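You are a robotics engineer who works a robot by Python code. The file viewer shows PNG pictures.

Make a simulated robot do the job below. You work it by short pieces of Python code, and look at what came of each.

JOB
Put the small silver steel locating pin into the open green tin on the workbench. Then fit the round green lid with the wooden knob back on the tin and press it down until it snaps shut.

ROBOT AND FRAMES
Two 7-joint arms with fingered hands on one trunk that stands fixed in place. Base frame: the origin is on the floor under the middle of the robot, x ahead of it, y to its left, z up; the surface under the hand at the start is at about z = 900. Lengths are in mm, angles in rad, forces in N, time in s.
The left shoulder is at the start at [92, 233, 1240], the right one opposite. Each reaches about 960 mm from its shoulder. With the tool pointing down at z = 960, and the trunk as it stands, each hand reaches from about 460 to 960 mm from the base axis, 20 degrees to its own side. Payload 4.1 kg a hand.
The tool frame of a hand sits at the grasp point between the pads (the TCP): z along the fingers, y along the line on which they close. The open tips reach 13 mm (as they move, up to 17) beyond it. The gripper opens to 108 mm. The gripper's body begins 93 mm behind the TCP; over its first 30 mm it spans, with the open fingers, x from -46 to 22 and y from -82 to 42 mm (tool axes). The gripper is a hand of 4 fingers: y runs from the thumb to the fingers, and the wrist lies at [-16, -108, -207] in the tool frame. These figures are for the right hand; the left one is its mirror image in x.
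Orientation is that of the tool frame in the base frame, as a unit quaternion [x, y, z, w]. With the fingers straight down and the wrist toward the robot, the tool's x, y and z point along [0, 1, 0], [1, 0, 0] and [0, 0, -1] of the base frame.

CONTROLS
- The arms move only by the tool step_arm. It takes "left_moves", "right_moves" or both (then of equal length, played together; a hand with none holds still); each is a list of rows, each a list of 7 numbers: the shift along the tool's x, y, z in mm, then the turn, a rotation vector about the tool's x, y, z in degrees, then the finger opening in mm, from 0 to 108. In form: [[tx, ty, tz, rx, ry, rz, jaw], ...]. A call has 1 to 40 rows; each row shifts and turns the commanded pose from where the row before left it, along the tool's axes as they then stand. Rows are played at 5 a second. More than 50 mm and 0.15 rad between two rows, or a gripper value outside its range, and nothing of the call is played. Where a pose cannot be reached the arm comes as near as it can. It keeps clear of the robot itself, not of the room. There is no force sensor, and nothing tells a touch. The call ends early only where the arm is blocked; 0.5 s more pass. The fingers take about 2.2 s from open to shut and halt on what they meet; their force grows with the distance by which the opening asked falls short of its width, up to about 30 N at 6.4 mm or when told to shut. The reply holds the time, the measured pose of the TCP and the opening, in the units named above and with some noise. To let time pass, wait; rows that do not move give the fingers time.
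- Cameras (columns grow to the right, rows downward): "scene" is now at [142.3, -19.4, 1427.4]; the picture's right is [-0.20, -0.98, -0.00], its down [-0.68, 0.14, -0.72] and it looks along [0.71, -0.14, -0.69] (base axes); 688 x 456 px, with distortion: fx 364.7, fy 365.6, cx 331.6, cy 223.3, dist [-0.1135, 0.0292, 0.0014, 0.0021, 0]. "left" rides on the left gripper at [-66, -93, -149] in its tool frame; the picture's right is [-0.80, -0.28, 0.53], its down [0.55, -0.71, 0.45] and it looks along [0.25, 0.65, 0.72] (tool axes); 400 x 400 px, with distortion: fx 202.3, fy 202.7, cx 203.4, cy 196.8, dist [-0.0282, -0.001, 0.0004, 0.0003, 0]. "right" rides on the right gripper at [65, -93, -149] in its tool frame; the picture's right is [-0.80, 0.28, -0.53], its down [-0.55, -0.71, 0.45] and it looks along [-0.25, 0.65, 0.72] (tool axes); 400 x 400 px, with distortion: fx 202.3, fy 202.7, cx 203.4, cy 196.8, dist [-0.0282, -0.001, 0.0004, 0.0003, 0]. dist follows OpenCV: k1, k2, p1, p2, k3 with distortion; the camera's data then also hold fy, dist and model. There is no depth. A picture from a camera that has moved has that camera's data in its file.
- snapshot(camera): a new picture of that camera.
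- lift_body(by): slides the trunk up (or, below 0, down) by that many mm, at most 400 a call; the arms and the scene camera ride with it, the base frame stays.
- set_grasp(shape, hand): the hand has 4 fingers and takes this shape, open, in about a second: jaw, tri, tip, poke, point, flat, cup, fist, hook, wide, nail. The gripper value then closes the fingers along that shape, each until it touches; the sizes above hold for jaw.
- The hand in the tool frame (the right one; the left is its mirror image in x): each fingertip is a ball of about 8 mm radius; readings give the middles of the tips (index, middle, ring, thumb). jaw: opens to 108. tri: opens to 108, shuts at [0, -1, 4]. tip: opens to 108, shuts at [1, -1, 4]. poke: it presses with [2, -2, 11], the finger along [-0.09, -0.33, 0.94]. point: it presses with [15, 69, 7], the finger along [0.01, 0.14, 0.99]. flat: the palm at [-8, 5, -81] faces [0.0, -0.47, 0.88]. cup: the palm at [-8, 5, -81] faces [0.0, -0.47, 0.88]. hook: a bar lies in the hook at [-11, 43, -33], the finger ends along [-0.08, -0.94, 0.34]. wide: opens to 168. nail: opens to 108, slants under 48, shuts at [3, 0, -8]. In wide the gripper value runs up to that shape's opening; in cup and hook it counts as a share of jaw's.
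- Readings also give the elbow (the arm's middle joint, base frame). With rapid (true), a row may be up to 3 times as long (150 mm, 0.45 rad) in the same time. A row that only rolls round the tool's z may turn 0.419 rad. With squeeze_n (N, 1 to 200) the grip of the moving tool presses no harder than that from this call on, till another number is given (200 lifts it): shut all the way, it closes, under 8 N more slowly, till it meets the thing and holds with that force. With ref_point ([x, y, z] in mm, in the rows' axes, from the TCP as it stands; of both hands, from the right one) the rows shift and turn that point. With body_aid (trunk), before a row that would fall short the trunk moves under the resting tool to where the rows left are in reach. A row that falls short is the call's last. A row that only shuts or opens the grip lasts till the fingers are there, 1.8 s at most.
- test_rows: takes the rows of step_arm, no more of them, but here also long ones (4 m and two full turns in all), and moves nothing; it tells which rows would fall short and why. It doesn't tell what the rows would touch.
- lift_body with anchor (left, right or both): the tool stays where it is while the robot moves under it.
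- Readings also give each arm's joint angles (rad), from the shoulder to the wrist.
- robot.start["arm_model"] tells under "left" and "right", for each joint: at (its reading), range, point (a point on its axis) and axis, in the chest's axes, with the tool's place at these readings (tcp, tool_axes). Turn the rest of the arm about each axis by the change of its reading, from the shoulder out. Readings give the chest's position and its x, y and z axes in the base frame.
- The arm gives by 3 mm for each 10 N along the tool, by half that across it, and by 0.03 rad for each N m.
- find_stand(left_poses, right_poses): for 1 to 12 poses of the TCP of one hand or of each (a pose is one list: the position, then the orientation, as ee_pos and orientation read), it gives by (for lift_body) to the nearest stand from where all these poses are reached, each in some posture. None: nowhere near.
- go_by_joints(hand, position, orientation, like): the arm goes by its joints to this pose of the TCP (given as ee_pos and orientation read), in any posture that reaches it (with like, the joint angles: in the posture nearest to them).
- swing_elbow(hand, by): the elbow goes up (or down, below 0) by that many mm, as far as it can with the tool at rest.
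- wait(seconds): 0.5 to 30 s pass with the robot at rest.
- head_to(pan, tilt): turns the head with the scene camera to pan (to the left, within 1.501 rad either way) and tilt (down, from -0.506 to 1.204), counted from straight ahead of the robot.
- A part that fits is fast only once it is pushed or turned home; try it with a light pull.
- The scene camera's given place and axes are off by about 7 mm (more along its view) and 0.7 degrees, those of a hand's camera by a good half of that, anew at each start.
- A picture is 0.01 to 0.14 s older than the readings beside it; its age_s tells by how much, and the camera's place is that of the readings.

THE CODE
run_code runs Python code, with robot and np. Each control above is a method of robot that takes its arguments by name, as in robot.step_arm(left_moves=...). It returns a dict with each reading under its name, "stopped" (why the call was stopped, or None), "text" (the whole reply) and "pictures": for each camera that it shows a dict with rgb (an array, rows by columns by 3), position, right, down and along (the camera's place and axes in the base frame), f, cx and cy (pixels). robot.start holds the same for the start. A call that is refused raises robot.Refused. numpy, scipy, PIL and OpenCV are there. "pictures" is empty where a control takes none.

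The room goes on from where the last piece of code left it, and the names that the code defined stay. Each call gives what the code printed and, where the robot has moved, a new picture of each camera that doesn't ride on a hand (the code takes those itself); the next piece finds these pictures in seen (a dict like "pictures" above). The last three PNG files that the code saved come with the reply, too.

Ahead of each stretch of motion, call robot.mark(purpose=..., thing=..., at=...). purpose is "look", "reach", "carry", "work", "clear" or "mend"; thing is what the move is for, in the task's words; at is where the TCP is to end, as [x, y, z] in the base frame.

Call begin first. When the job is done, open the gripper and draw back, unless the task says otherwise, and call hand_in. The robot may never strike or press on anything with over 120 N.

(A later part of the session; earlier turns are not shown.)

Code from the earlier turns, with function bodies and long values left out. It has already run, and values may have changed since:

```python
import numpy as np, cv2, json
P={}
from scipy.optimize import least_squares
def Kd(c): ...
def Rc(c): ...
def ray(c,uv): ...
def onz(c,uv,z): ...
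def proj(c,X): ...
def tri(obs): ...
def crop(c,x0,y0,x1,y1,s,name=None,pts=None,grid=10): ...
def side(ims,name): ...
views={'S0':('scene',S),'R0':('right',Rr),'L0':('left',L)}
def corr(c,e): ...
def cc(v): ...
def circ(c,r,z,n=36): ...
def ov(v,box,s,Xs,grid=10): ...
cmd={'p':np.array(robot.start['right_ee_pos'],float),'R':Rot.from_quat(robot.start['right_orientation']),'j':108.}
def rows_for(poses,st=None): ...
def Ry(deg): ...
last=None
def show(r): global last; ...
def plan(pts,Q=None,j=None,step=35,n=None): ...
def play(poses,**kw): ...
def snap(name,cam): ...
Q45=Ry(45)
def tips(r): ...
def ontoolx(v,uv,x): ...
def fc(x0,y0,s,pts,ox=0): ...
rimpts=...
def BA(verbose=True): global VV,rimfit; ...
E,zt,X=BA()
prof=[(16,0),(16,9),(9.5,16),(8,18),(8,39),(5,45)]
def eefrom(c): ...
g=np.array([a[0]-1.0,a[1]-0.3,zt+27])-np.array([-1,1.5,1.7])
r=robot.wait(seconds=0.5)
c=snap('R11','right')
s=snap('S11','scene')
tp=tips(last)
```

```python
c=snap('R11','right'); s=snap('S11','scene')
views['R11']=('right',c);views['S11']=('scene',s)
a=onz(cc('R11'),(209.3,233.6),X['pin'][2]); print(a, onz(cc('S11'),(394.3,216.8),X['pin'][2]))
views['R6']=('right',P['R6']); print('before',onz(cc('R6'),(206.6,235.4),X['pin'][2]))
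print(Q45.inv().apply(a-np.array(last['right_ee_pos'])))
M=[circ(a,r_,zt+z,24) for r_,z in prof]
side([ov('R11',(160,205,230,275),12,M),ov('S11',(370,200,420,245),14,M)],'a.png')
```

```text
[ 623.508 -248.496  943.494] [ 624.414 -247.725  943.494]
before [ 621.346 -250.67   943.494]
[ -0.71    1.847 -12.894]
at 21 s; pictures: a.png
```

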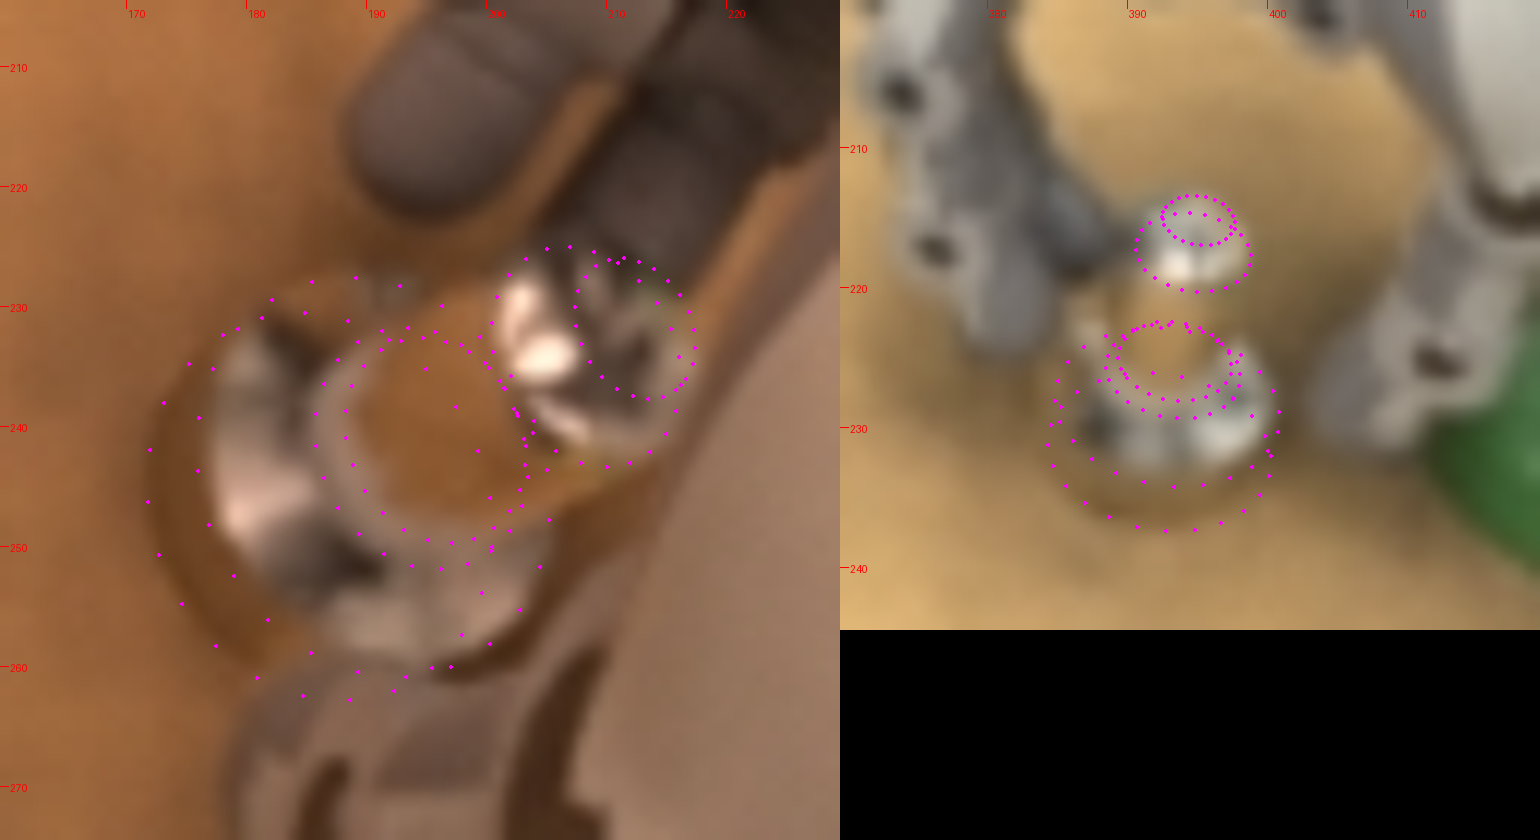

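```python
g=cmd['p']+Q45.apply([-0.6,0.6,0])+[0,0,1.5]
r=play([(g,Q45,26),(g,Q45,6),(g,Q45,6)],squeeze_n=6)
c2=snap('R12','right')
r=play([(g+[0,0,4],Q45,6),(g+[0,0,11],Q45,6),(g+[0,0,18],Q45,6)])
c3=snap('R13','right'); s=snap('S13','scene')
side([crop(P[n],160,205,230,280,8) for n in ['R11','R12','R13']],'a.png')
crop(s,365,175,465,255,10,'b.png')
```

```text
{'stopped': None, 'clock': 22.8, 'right_ee_pos': [621.8, -249.6, 933.3], 'right_orientation': [0.382, 0.924, 0.0, -0.001], 'right_grip_width': 11.7, 'right_fingertips': [[9.3, 11.7, 3.7], [-9.5, 12.3, 3.9], [-26.7, -6.1, -66.0], [0.5, -14.2, 3.4]], 'right_joint angles': [0.695, 1.1, -0.717, 2.04, 1.176, -1.052, 0.18], 'right_elbow': [284.8, -543.8, 1105.1], 'chest position': [4.0, -0.8, 1215.4]}
err [-1.5  1.8  2.2] [0.04 0.11 0.08]
{'stopped': None, 'clock': 23.9, 'right_ee_pos': [620.5, -248.5, 949.6], 'right_orientation': [0.382, 0.924, 0.0, -0.001], 'right_grip_width': 11.5, 'right_fingertips': [[9.3, 11.7, 3.7], [-9.7, 13.0, 4.1], [-27.6, -5.4, -69.7], [0.3, -13.4, 2.6]], 'right_joint angles': [0.717, 1.114, -0.703, 2.054, 1.204, -1.075, 0.192], 'right_elbow': [285.5, -547.0, 1114.6], 'chest position': [4.1, -0.9, 1215.4]}
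err [-2.8  2.9  0.5] [0.04 0.11 0.08]
at 24 s; pictures: scene, a.png, b.png
```

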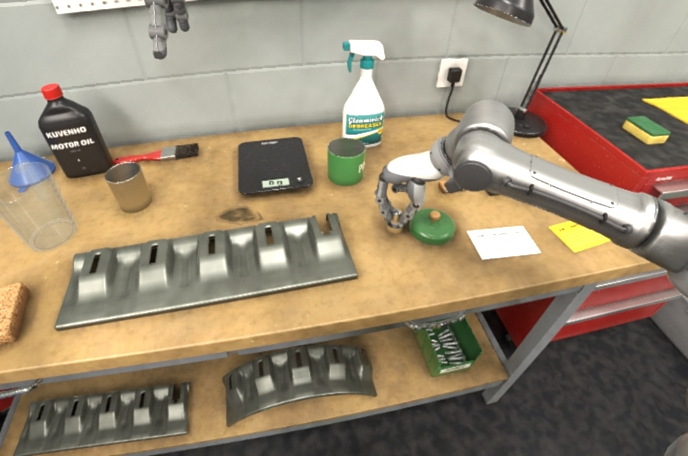

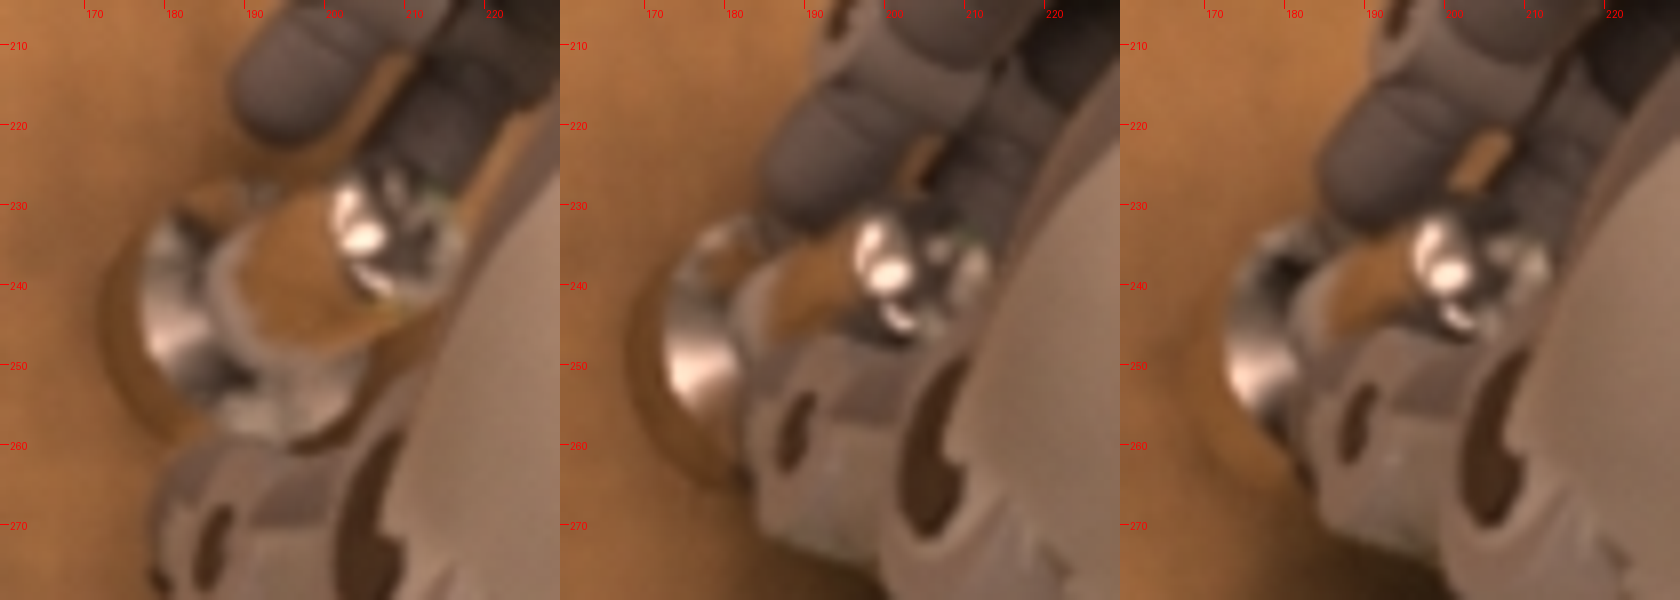

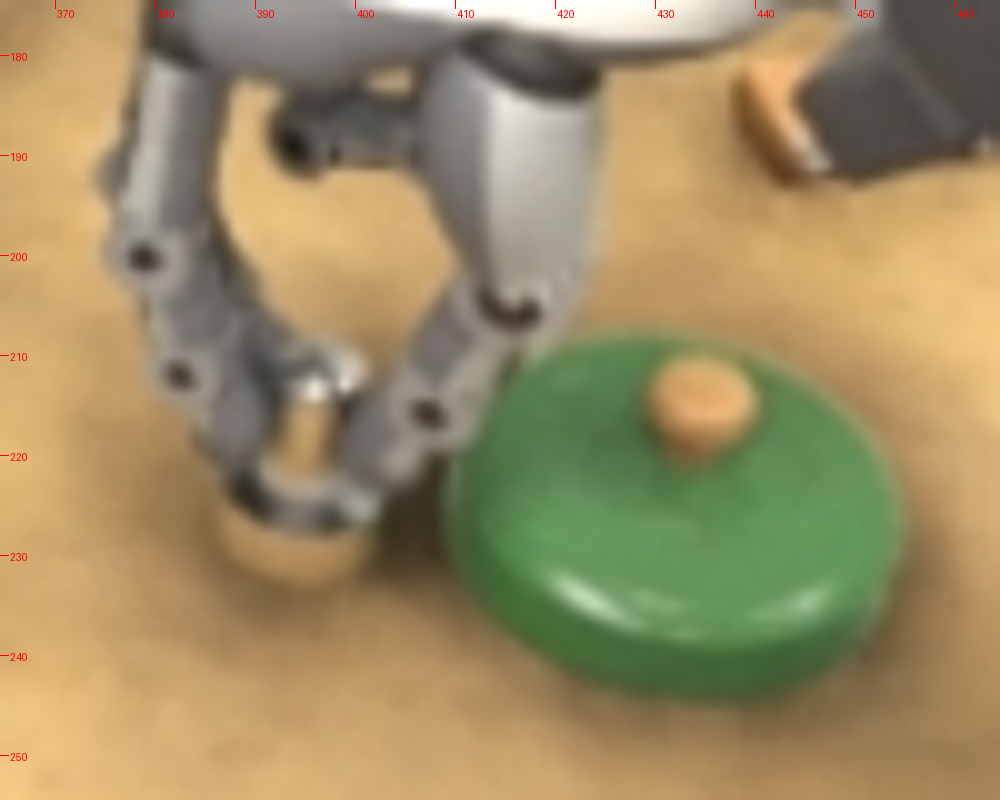

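```python
t=X['rim']
tg=np.array([t[0],t[1],t[2]-12])-Q45.apply([0,2,0])-np.array([-3,2,2])
robot.mark(purpose='carry',thing='small silver steel locating pin',at=[round(t[0]),round(t[1]),969])
p0=cmd['p']
pl=plan([p0+[25,6,28],[715,-228,1018],[775,-213,1037],[tg[0]-12,tg[1]-3,1036],[tg[0],tg[1],1018],[tg[0],tg[1],995],tg],step=26)
print(len(pl),np.array([q[0] for q in pl]).round(0))
r=play(pl)
c=snap('R14','right'); s=snap('S14','scene'); l=snap('L14','left')
views['R14']=('right',c);views['S14']=('scene',s);views['L14']=('left',l)
M=[circ(t,42.3,t[2])]
side([ov('R14',(120,170,270,320),6,M),ov('S14',(315,110,385,195),10,M)],'a.png')
ov('L14',(325,110,400,195),10,M).save('b.png')
```

```text
15 [[ 626. -251.  952.]
 [ 634. -249.  962.]
 [ 648. -245.  977.]
 [ 668. -240.  992.]
 [ 689. -235. 1005.]
 [ 711. -229. 1016.]
 [ 733. -223. 1026.]
 [ 756. -217. 1034.]
 [ 780. -212. 1037.]
 [ 805. -207. 1037.]
 [ 827. -202. 1029.]
 [ 831. -201. 1005.]
 [ 831. -201.  984.]
 [ 831. -201.  971.]
 [ 831. -201.  967.]]
{'stopped': None, 'clock': 28.1, 'right_ee_pos': [828.9, -199.5, 969.1], 'right_orientation': [0.382, 0.924, 0.0, -0.001], 'right_grip_width': 10.9, 'right_fingertips': [[8.9, 11.0, 4.1], [-9.0, 11.6, 3.5], [-27.5, -4.9, -70.5], [0.0, -14.8, 3.1]], 'right_joint angles': [1.147, 0.674, -0.796, 1.154, 1.33, -1.117, -0.227], 'right_elbow': [432.4, -388.2, 1144.3], 'chest position': [6.6, -0.6, 1219.6]}
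err [-2.5  1.4  1.9] [0.04 0.11 0.08]
at 28 s; pictures: scene, a.png, b.png
```

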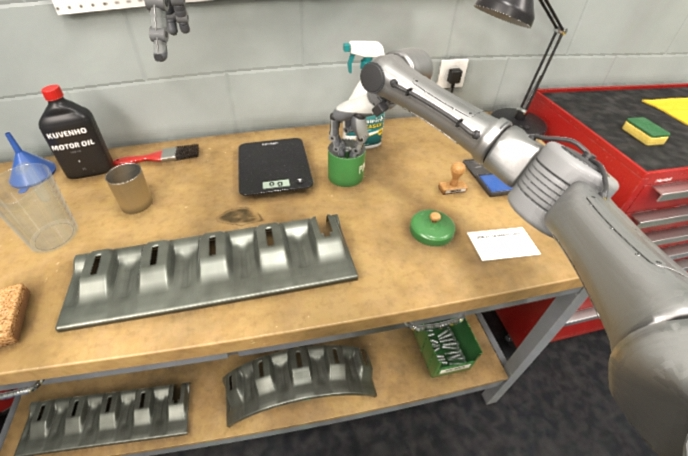

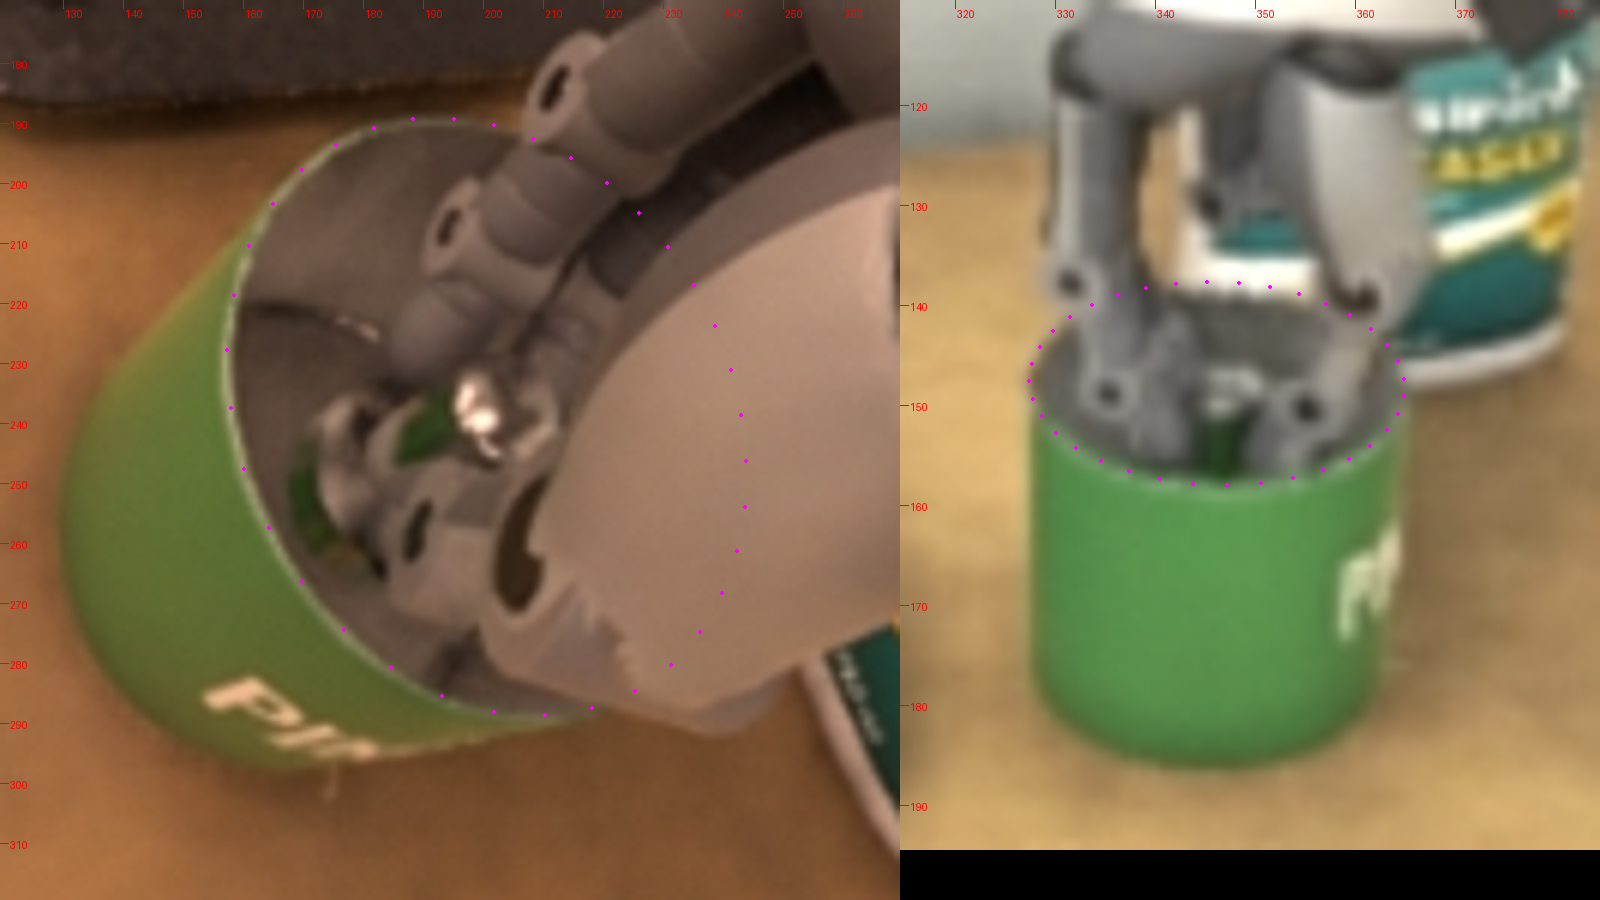

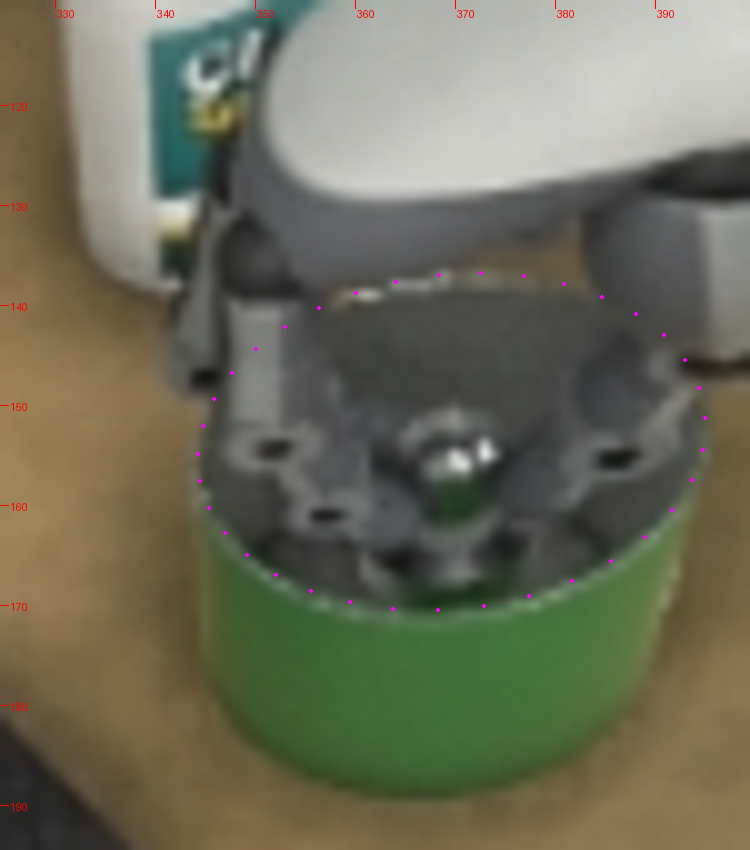

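```python
rimpts['R14']=fc(120,170,6,[(430,119),(375,127),(335,147),(298,172),(270,207),(248,248),(234,295),(227,350),(230,410),(244,470),(270,535),(305,590),(345,635),(392,672),(442,698),(495,714),(545,718),(500,125)])
robot.mark(purpose='clear',thing='small silver steel locating pin',at=[829,-199,1015])
p0=cmd['p'].copy()
r=play([(p0,Q45,19),(p0,Q45,19),(p0+[0,0,8],Q45,19),(p0+[0,0,26],Q45,20),(p0+[-3,-2,46],Q45,24)])
c=snap('R15','right'); s=snap('S15','scene'); l=snap('L15','left')
views['R15']=('right',c);views['S15']=('scene',s);views['L15']=('left',l)
side([ov('R15',(110,180,260,330),6,M),ov('L15',(325,110,400,195),10,M)],'a.png')
```

```text
{'stopped': None, 'clock': 30.4, 'right_ee_pos': [826.7, -202.6, 1014.8], 'right_orientation': [0.382, 0.924, -0.001, 0.0], 'right_grip_width': 24.4, 'right_fingertips': [[9.6, 20.1, 3.8], [-8.2, 20.0, 4.4], [-26.7, -8.1, -60.7], [-0.9, -19.4, 3.0]], 'right_joint angles': [1.204, 0.716, -0.798, 1.187, 1.37, -1.169, -0.195], 'right_elbow': [435.9, -396.1, 1168.9], 'chest position': [6.0, -0.3, 1216.1]}
err [-1.7  0.3  1.6] [-0.11  0.04  0.08]
at 30 s; pictures: scene, a.png
```

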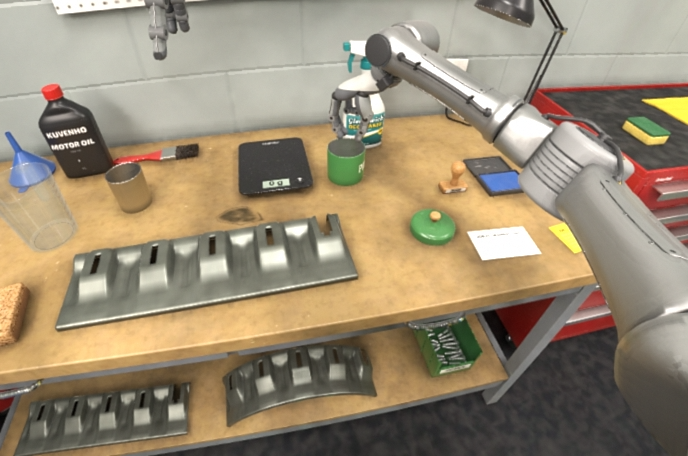

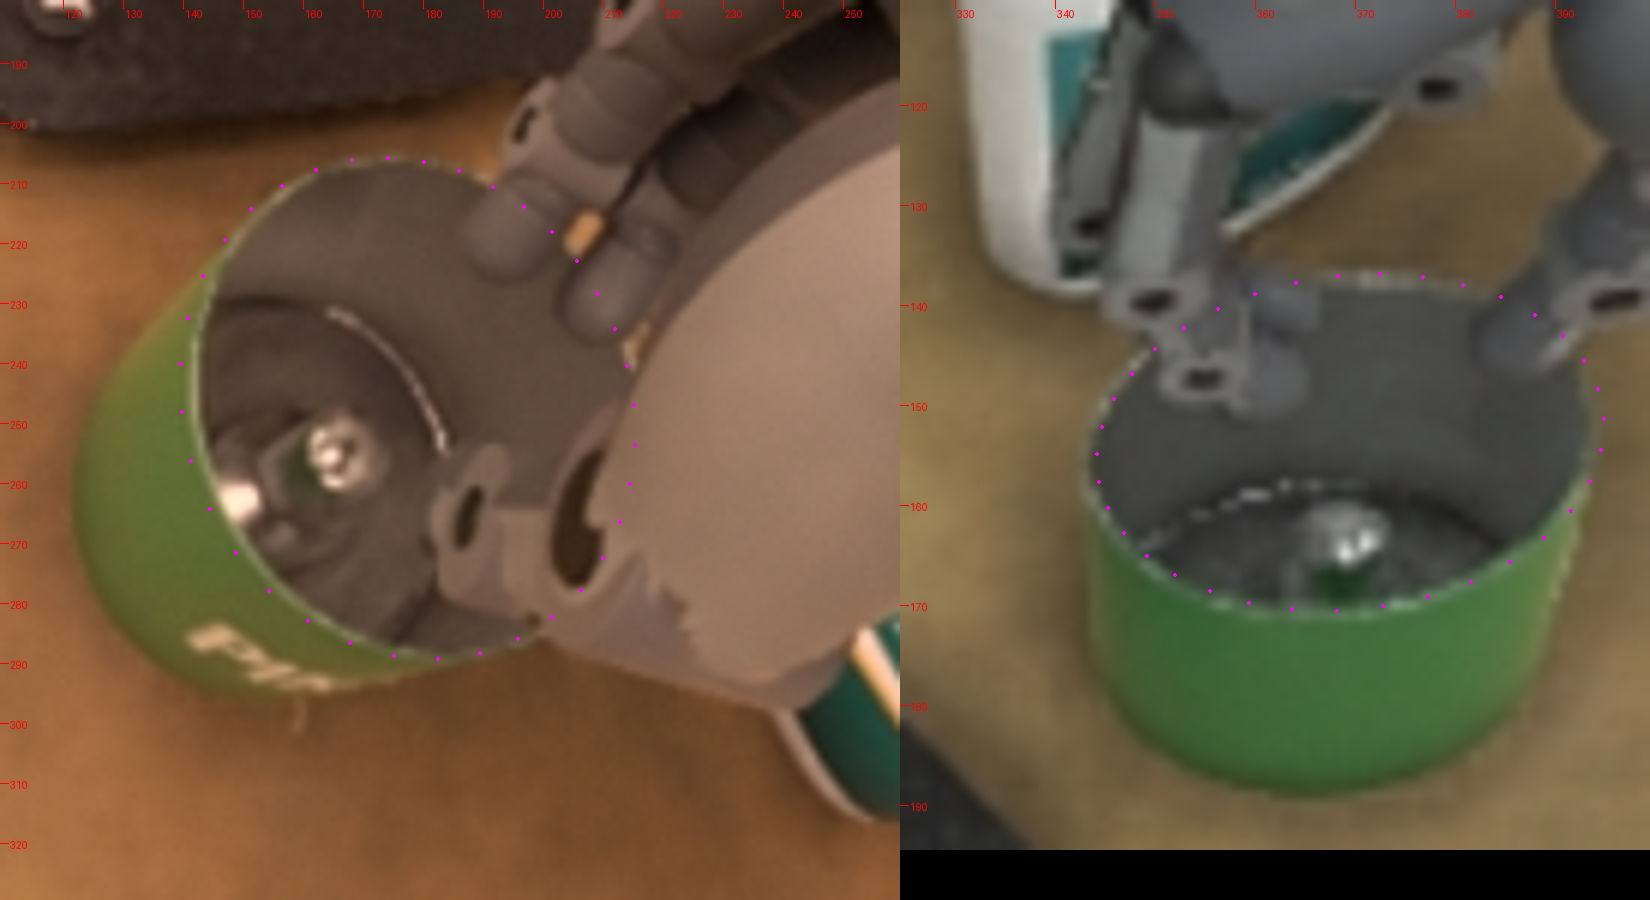

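```python
E,zt,X=BA()
def rimedge(v,c0,r0=42.3,w=3.0,thr=8):
    # bright ridge along the rim
    c=cc(v); im=views[v][1]['rgb'].astype(np.float32); gsc=im[...,2]*.6+im[...,0]*.4
    u=proj(c,circ(c0,r0,c0[2],72)); out=[]
    from scipy.ndimage import map_coordinates
    for i in range(72):
        tg=u[(i+1)%72]-u[i-1]; tg/=np.linalg.norm(tg); n=np.array([tg[1],-tg[0]]); ss=np.linspace(-w,w,61)
        pr=np.mean([map_coordinates(gsc,[(u[i,1]+k*tg[1]+ss*n[1]),(u[i,0]+k*tg[0]+ss*n[0])],order=3) for k in(-1,0,1)],0)
        j=np.argmax(pr)
        if 10<j<50 and pr[j]-max(pr[max(j-16,0)],pr[min(j+16,60)])>thr: out.append(u[i]+ss[j]*n)
    return np.array(out)
for n in range(3):
    pass
for v in ['R4','R14','R15','L0','L14','L15','S0','S4','S15']:
    pts=rimedge(v,X['rim']); W=np.array([onz(cc(v),q,X['rim'][2]) for q in pts])
    s_=least_squares(lambda p:np.linalg.norm(W[:,:2]-p,axis=1)-42.3,X['rim'][:2],loss='soft_l1',f_scale=.5)
    print(v,len(pts),s_.x.round(1),np.std(s_.fun).round(2))
k=X['knob']
lp=[(45,0),(45,14),(41,19)];kp=[(11,k[2]-zt),(8,k[2]-zt+6),(8,k[2]-zt-6)]
M=[circ(k,r_,zt+z,40) for r_,z in lp]+[circ(k,r_,zt+z,20) for r_,z in kp]
side([ov('S15',(402,198,462,252),14,M),ov('R5',(130,280,240,400),7,M)],'a.png')
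side([crop(P['S15'],420,202,450,232,24),crop(P['R5'],180,315,220,360,16)],'b.png')
```

```text
cost 35.89014749385767 n 157 zt 903.3 1.7 rim [ 829.9 -197.5  981.1   42.3] [1.  0.5 1.3 0.2]
scene [5.3 0.2 1.3] [ 0.22 -0.15  0.28]
right [ 3.8 -3.5  7.1] [0.42 0.03 0.1 ]
left [3.8 1.2 5. ] [ 0.14 -0.14 -0.06]
knob [ 617.3 -330.   941.7] [1.2 0.7 1.8]
pin [ 507.1 -258.2  943.5] [0.9 0.4 1.3]
pin2 [ 622.4 -249.6  942.6] [1.4 0.6 1.9]
R4 45 [ 829.9 -197.7] 0.22
R14 36 [ 829.8 -197.9] 0.15
R15 36 [ 831.9 -197.9] 0.25
L0 61 [ 830.1 -197.7] 0.48
L14 43 [ 828.6 -196.3] 1.03
L15 45 [ 830.1 -195.7] 0.68
S0 47 [ 828.7 -197.5] 1.79
S4 46 [ 828.4 -197.7] 2.39
S15 48 [ 830.8 -197.1] 1.69
at 30 s; pictures: a.png, b.png
```

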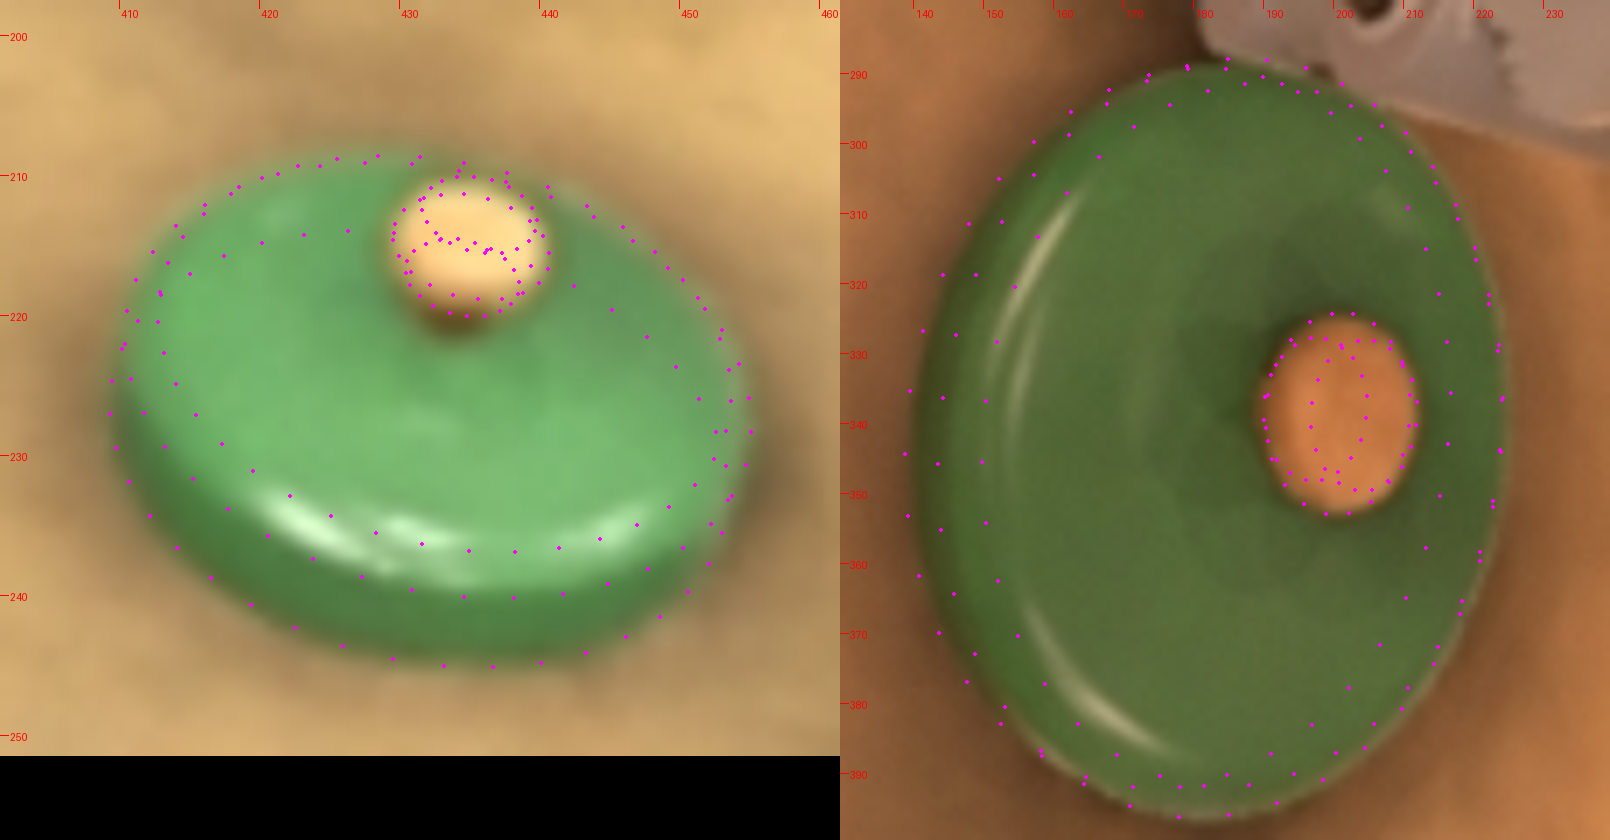

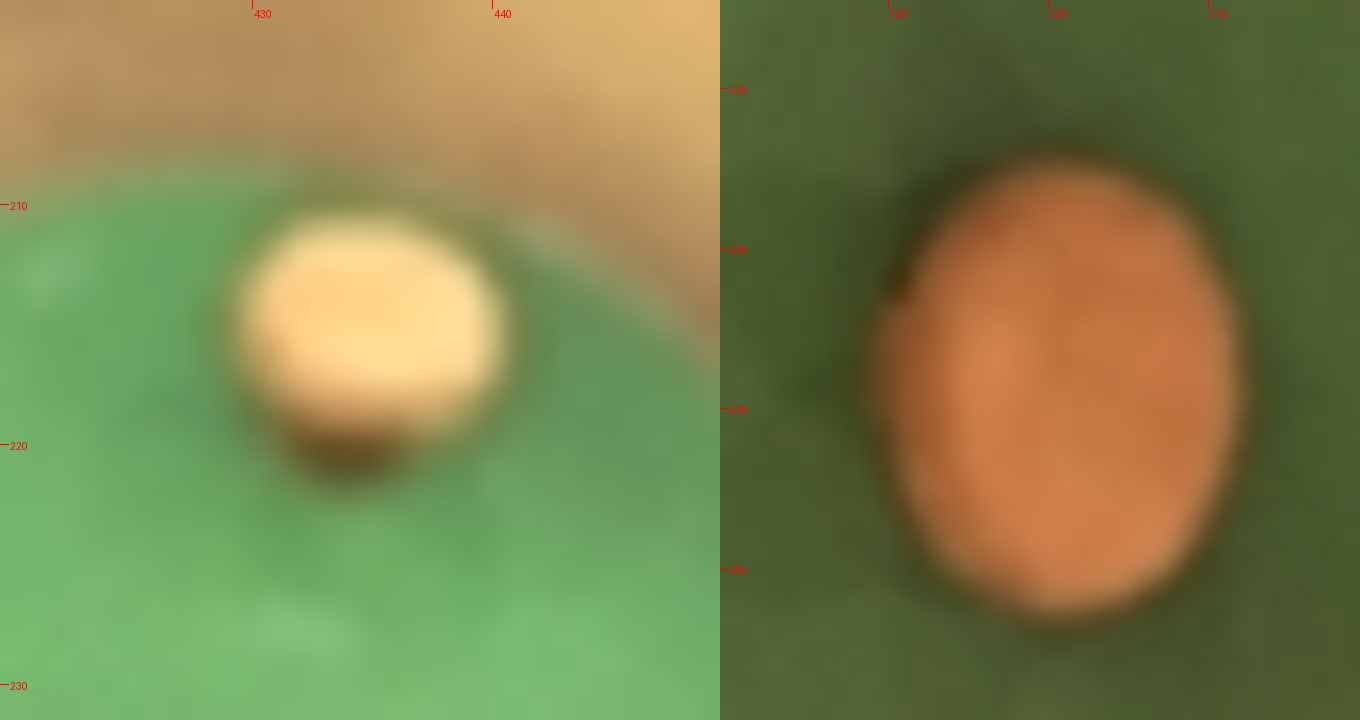

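```python
res=[]
for i in range(4):
    c=snap('tmp','right'); views['tmp']=('right',c)
    pts=rimedge('tmp',np.array([831.5,-197.8,981.1])); W=np.array([onz(cc('tmp'),q,X['rim'][2]) for q in pts])
    s_=least_squares(lambda p:np.linalg.norm(W[:,:2]-p,axis=1)-42.3,X['rim'][:2],loss='soft_l1',f_scale=.5); print(c['position'],s_.x.round(1),np.std(s_.fun).round(2))
ov('tmp',(85,125,215,205),9,[np.array([X[n] for n in ['dTL','dTR','dBL','dBR','T','logo']])]).save('a.png')
k=X['knob']
ims=[]
for r_,z in [(6,24),(6,27),(7.5,27)]:
    ims.append(ov('S15',(422,204,448,228),20,[circ(k,r_,zt+z,24)]))
side(ims,'b.png')
```

```text
[ 715.  -222.8 1163.8] [ 831.9 -197.9] 0.29
[ 715.  -222.8 1163.8] [ 831.9 -197.9] 0.28
[ 715.  -222.8 1163.8] [ 832.  -197.9] 0.29
[ 715.  -222.8 1163.8] [ 831.9 -197.9] 0.22
at 30 s; pictures: a.png, b.png
```

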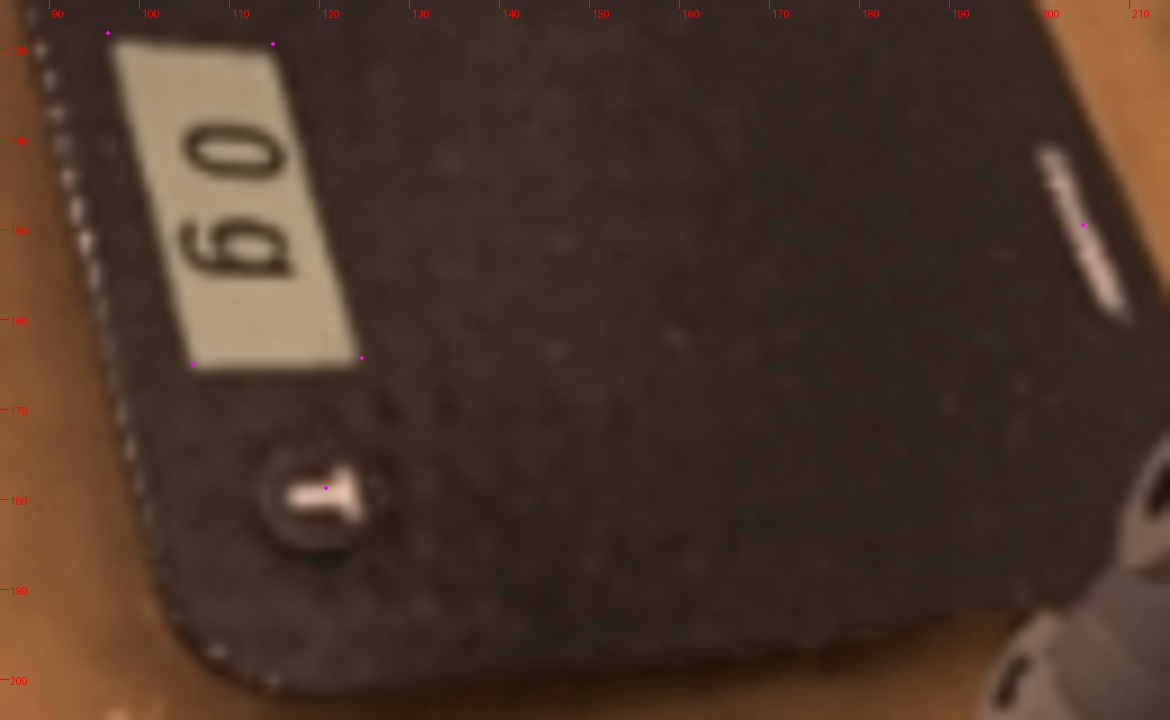

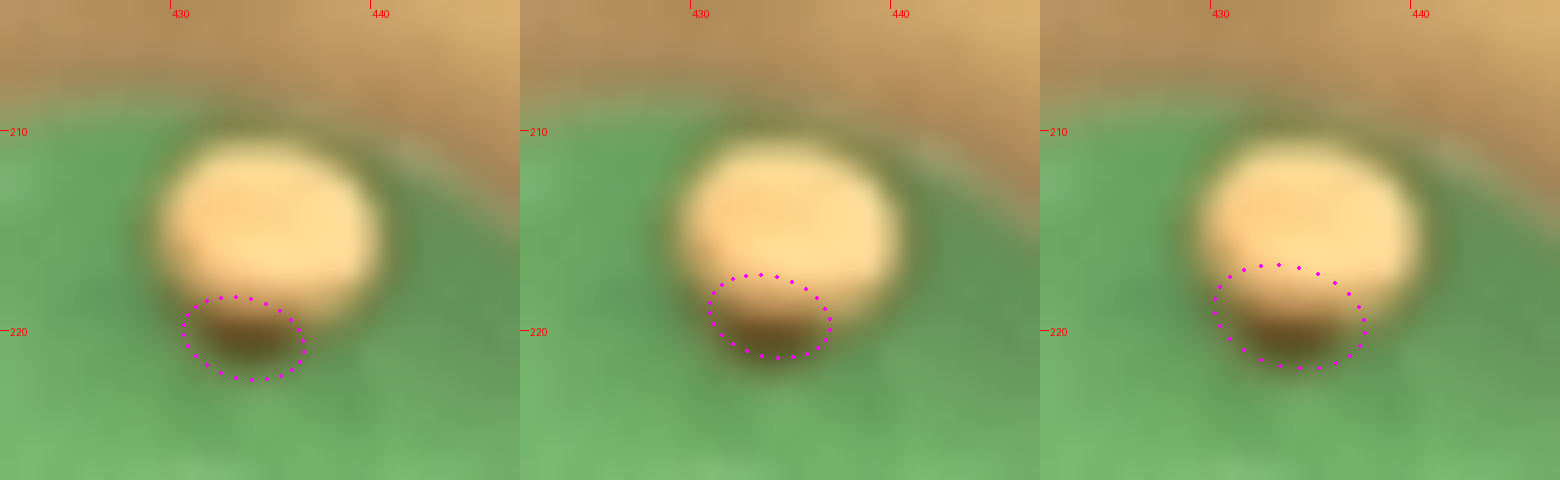

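```python
k=X['knob']
gk=np.array([k[0],k[1],zt+38.6])-Q45.apply([0,0.5,0])
g=gk-np.array([-1.3,1.5,1.6])
robot.mark(purpose='reach',thing='round green lid with the wooden knob',at=gk.round(1).tolist())
pl=plan([[780,-232,1024],[680,-292,1014],[g[0]+6,g[1]+4,985],[g[0],g[1],963],g],j=44,step=30)
pl=[(q,Q,min(44,24+4*(i+1))) for i,(q,Q,j) in enumerate(pl)]
print(np.array([q[0] for q in pl]).round(0))
r=play(pl)
c=snap('R16','right'); s=snap('S16','scene')
views['R16']=('right',c);views['S16']=('scene',s)
M=[circ(k,r_,zt+z,40) for r_,z in lp]+[circ(k,r_,zt+z,20) for r_,z in kp[:1]]+[tips(last)]
side([ov('R16',(125,185,255,310),7,M),ov('S16',(400,180,475,255),10,M)],'a.png')
print(Q45.inv().apply(k-np.array(last['right_ee_pos'])))
```

```text
[[ 824. -206. 1015.]
 [ 811. -214. 1019.]
 [ 788. -227. 1024.]
 [ 764. -242. 1024.]
 [ 739. -256. 1022.]
 [ 715. -271. 1020.]
 [ 691. -285. 1016.]
 [ 668. -300. 1011.]
 [ 645. -314. 1002.]
 [ 626. -327.  987.]
 [ 618. -332.  962.]
 [ 618. -332.  946.]
 [ 618. -332.  940.]]
{'stopped': None, 'clock': 34.3, 'right_ee_pos': [617.4, -330.5, 943.1], 'right_orientation': [0.382, 0.924, 0.0, -0.001], 'right_grip_width': 43.3, 'right_fingertips': [[9.4, 29.4, 4.0], [-9.8, 29.0, 3.7], [-26.7, -7.2, -59.9], [-2.7, -30.0, 3.4]], 'right_joint angles': [0.62, 1.239, -0.625, 1.983, 1.368, -0.995, -0.023], 'right_elbow': [243.5, -576.7, 1136.4], 'chest position': [5.4, -0.2, 1219.3]}
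err [-0.9  1.4  2.8] [0.04 0.11 0.08]
[0.388 0.291 1.356]
at 34 s; pictures: scene, a.png
```

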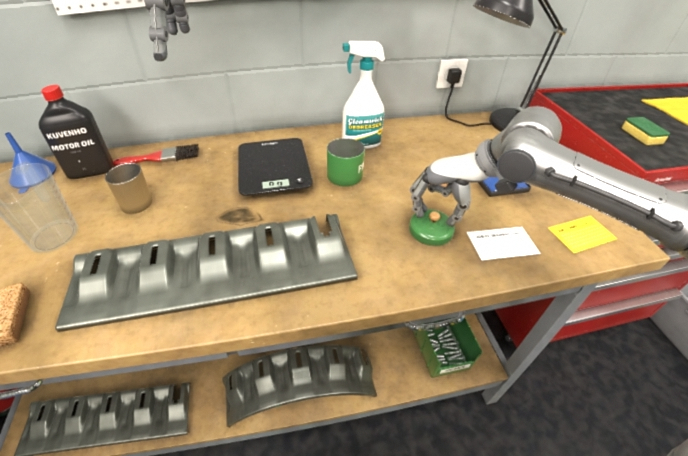

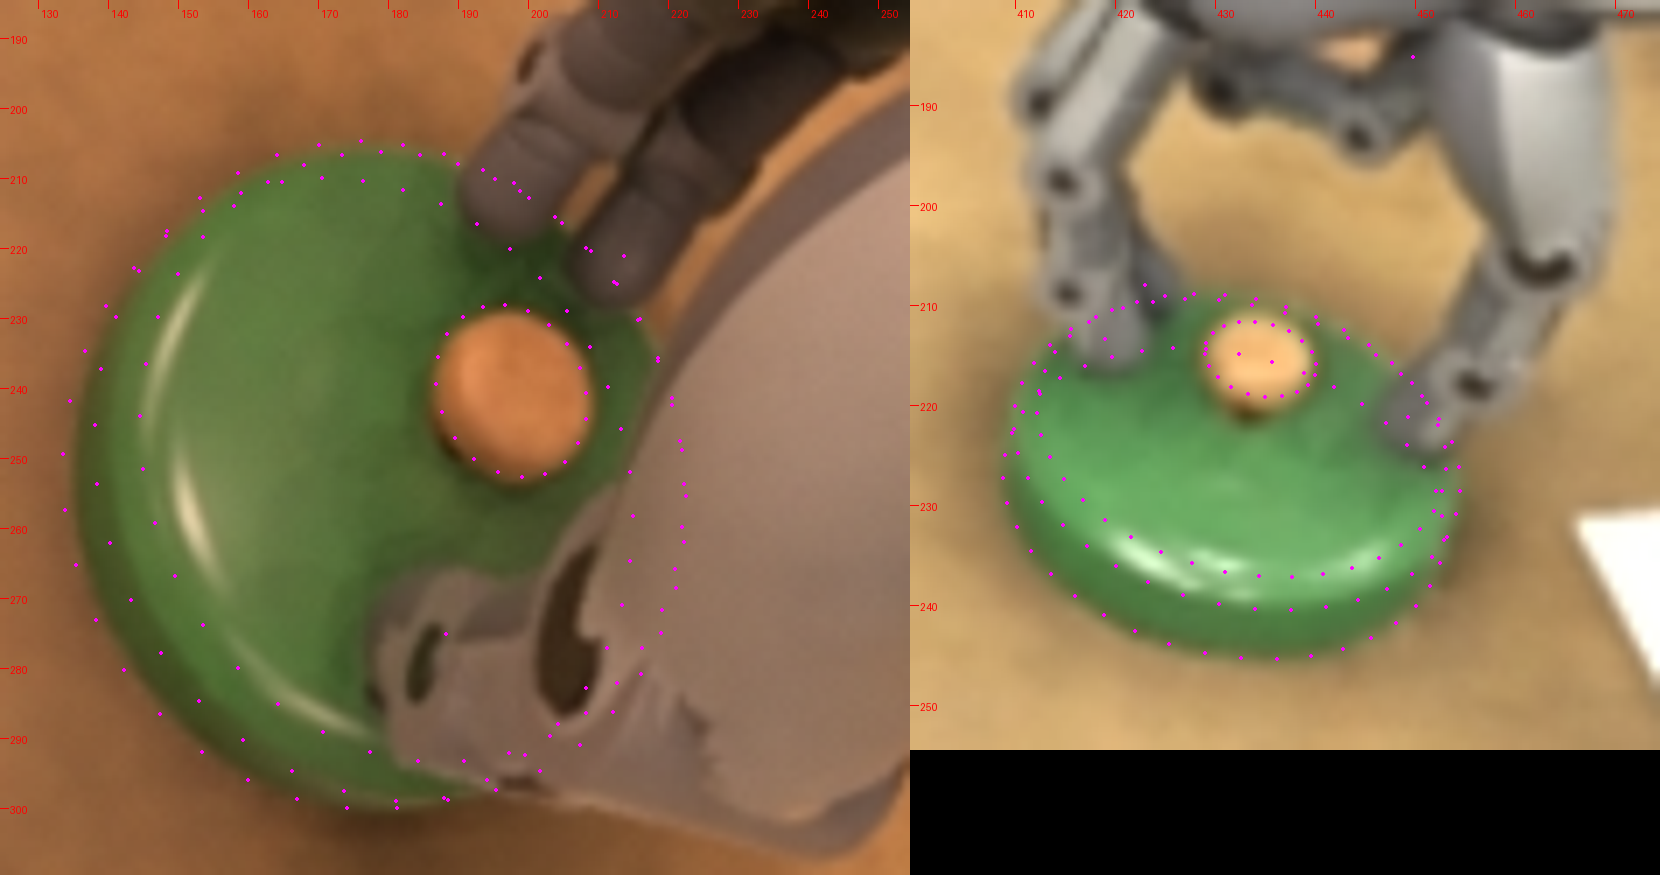

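```python
g=cmd['p']+[0,0,-1.5]
r=play([(g,Q45,34),(g,Q45,11),(g,Q45,11)],squeeze_n=8)
c2=snap('R17','right')
robot.mark(purpose='carry',thing='round green lid with the wooden knob',at=[832,-197,1022])
r=play([(g+[0,0,4],Q45,11),(g+[1,1,13],Q45,11),(g+[3,2,24],Q45,11)])
c3=snap('R18','right'); s=snap('S18','scene')
for n in ['R17','R18']: views[n]=('right',P[n])
views['S18']=('scene',s)
side([crop(P[n],125,190,245,310,7) for n in ['R17','R18']],'a.png')
crop(s,395,175,475,255,12,'b.png')
```

```text
{'stopped': None, 'clock': 36.4, 'right_ee_pos': [616.5, -331.1, 940.9], 'right_orientation': [0.382, 0.924, 0.0, -0.001], 'right_grip_width': 16.4, 'right_fingertips': [[10.3, 14.4, 3.8], [-9.2, 15.2, 4.8], [-27.1, -7.1, -67.0], [-0.2, -15.8, 3.0]], 'right_joint angles': [0.616, 1.239, -0.627, 1.983, 1.367, -0.993, -0.023], 'right_elbow': [245.5, -575.0, 1134.1], 'chest position': [5.5, -0.2, 1219.3]}
err [-1.8  0.8  2.1] [0.04 0.11 0.08]
{'stopped': None, 'clock': 37.5, 'right_ee_pos': [620.6, -328.2, 965.2], 'right_orientation': [0.382, 0.924, 0.0, -0.001], 'right_grip_width': 16.6, 'right_fingertips': [[8.8, 14.2, 4.5], [-10.2, 16.0, 3.5], [-26.7, -3.9, -69.9], [-0.2, -15.8, 3.0]], 'right_joint angles': [0.656, 1.25, -0.613, 1.99, 1.398, -1.028, -0.009], 'right_elbow': [248.4, -575.7, 1147.3], 'chest position': [5.6, -0.2, 1219.3]}
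err [-0.7  1.7  2.4] [0.04 0.11 0.08]
at 37 s; pictures: scene, a.png, b.png
```

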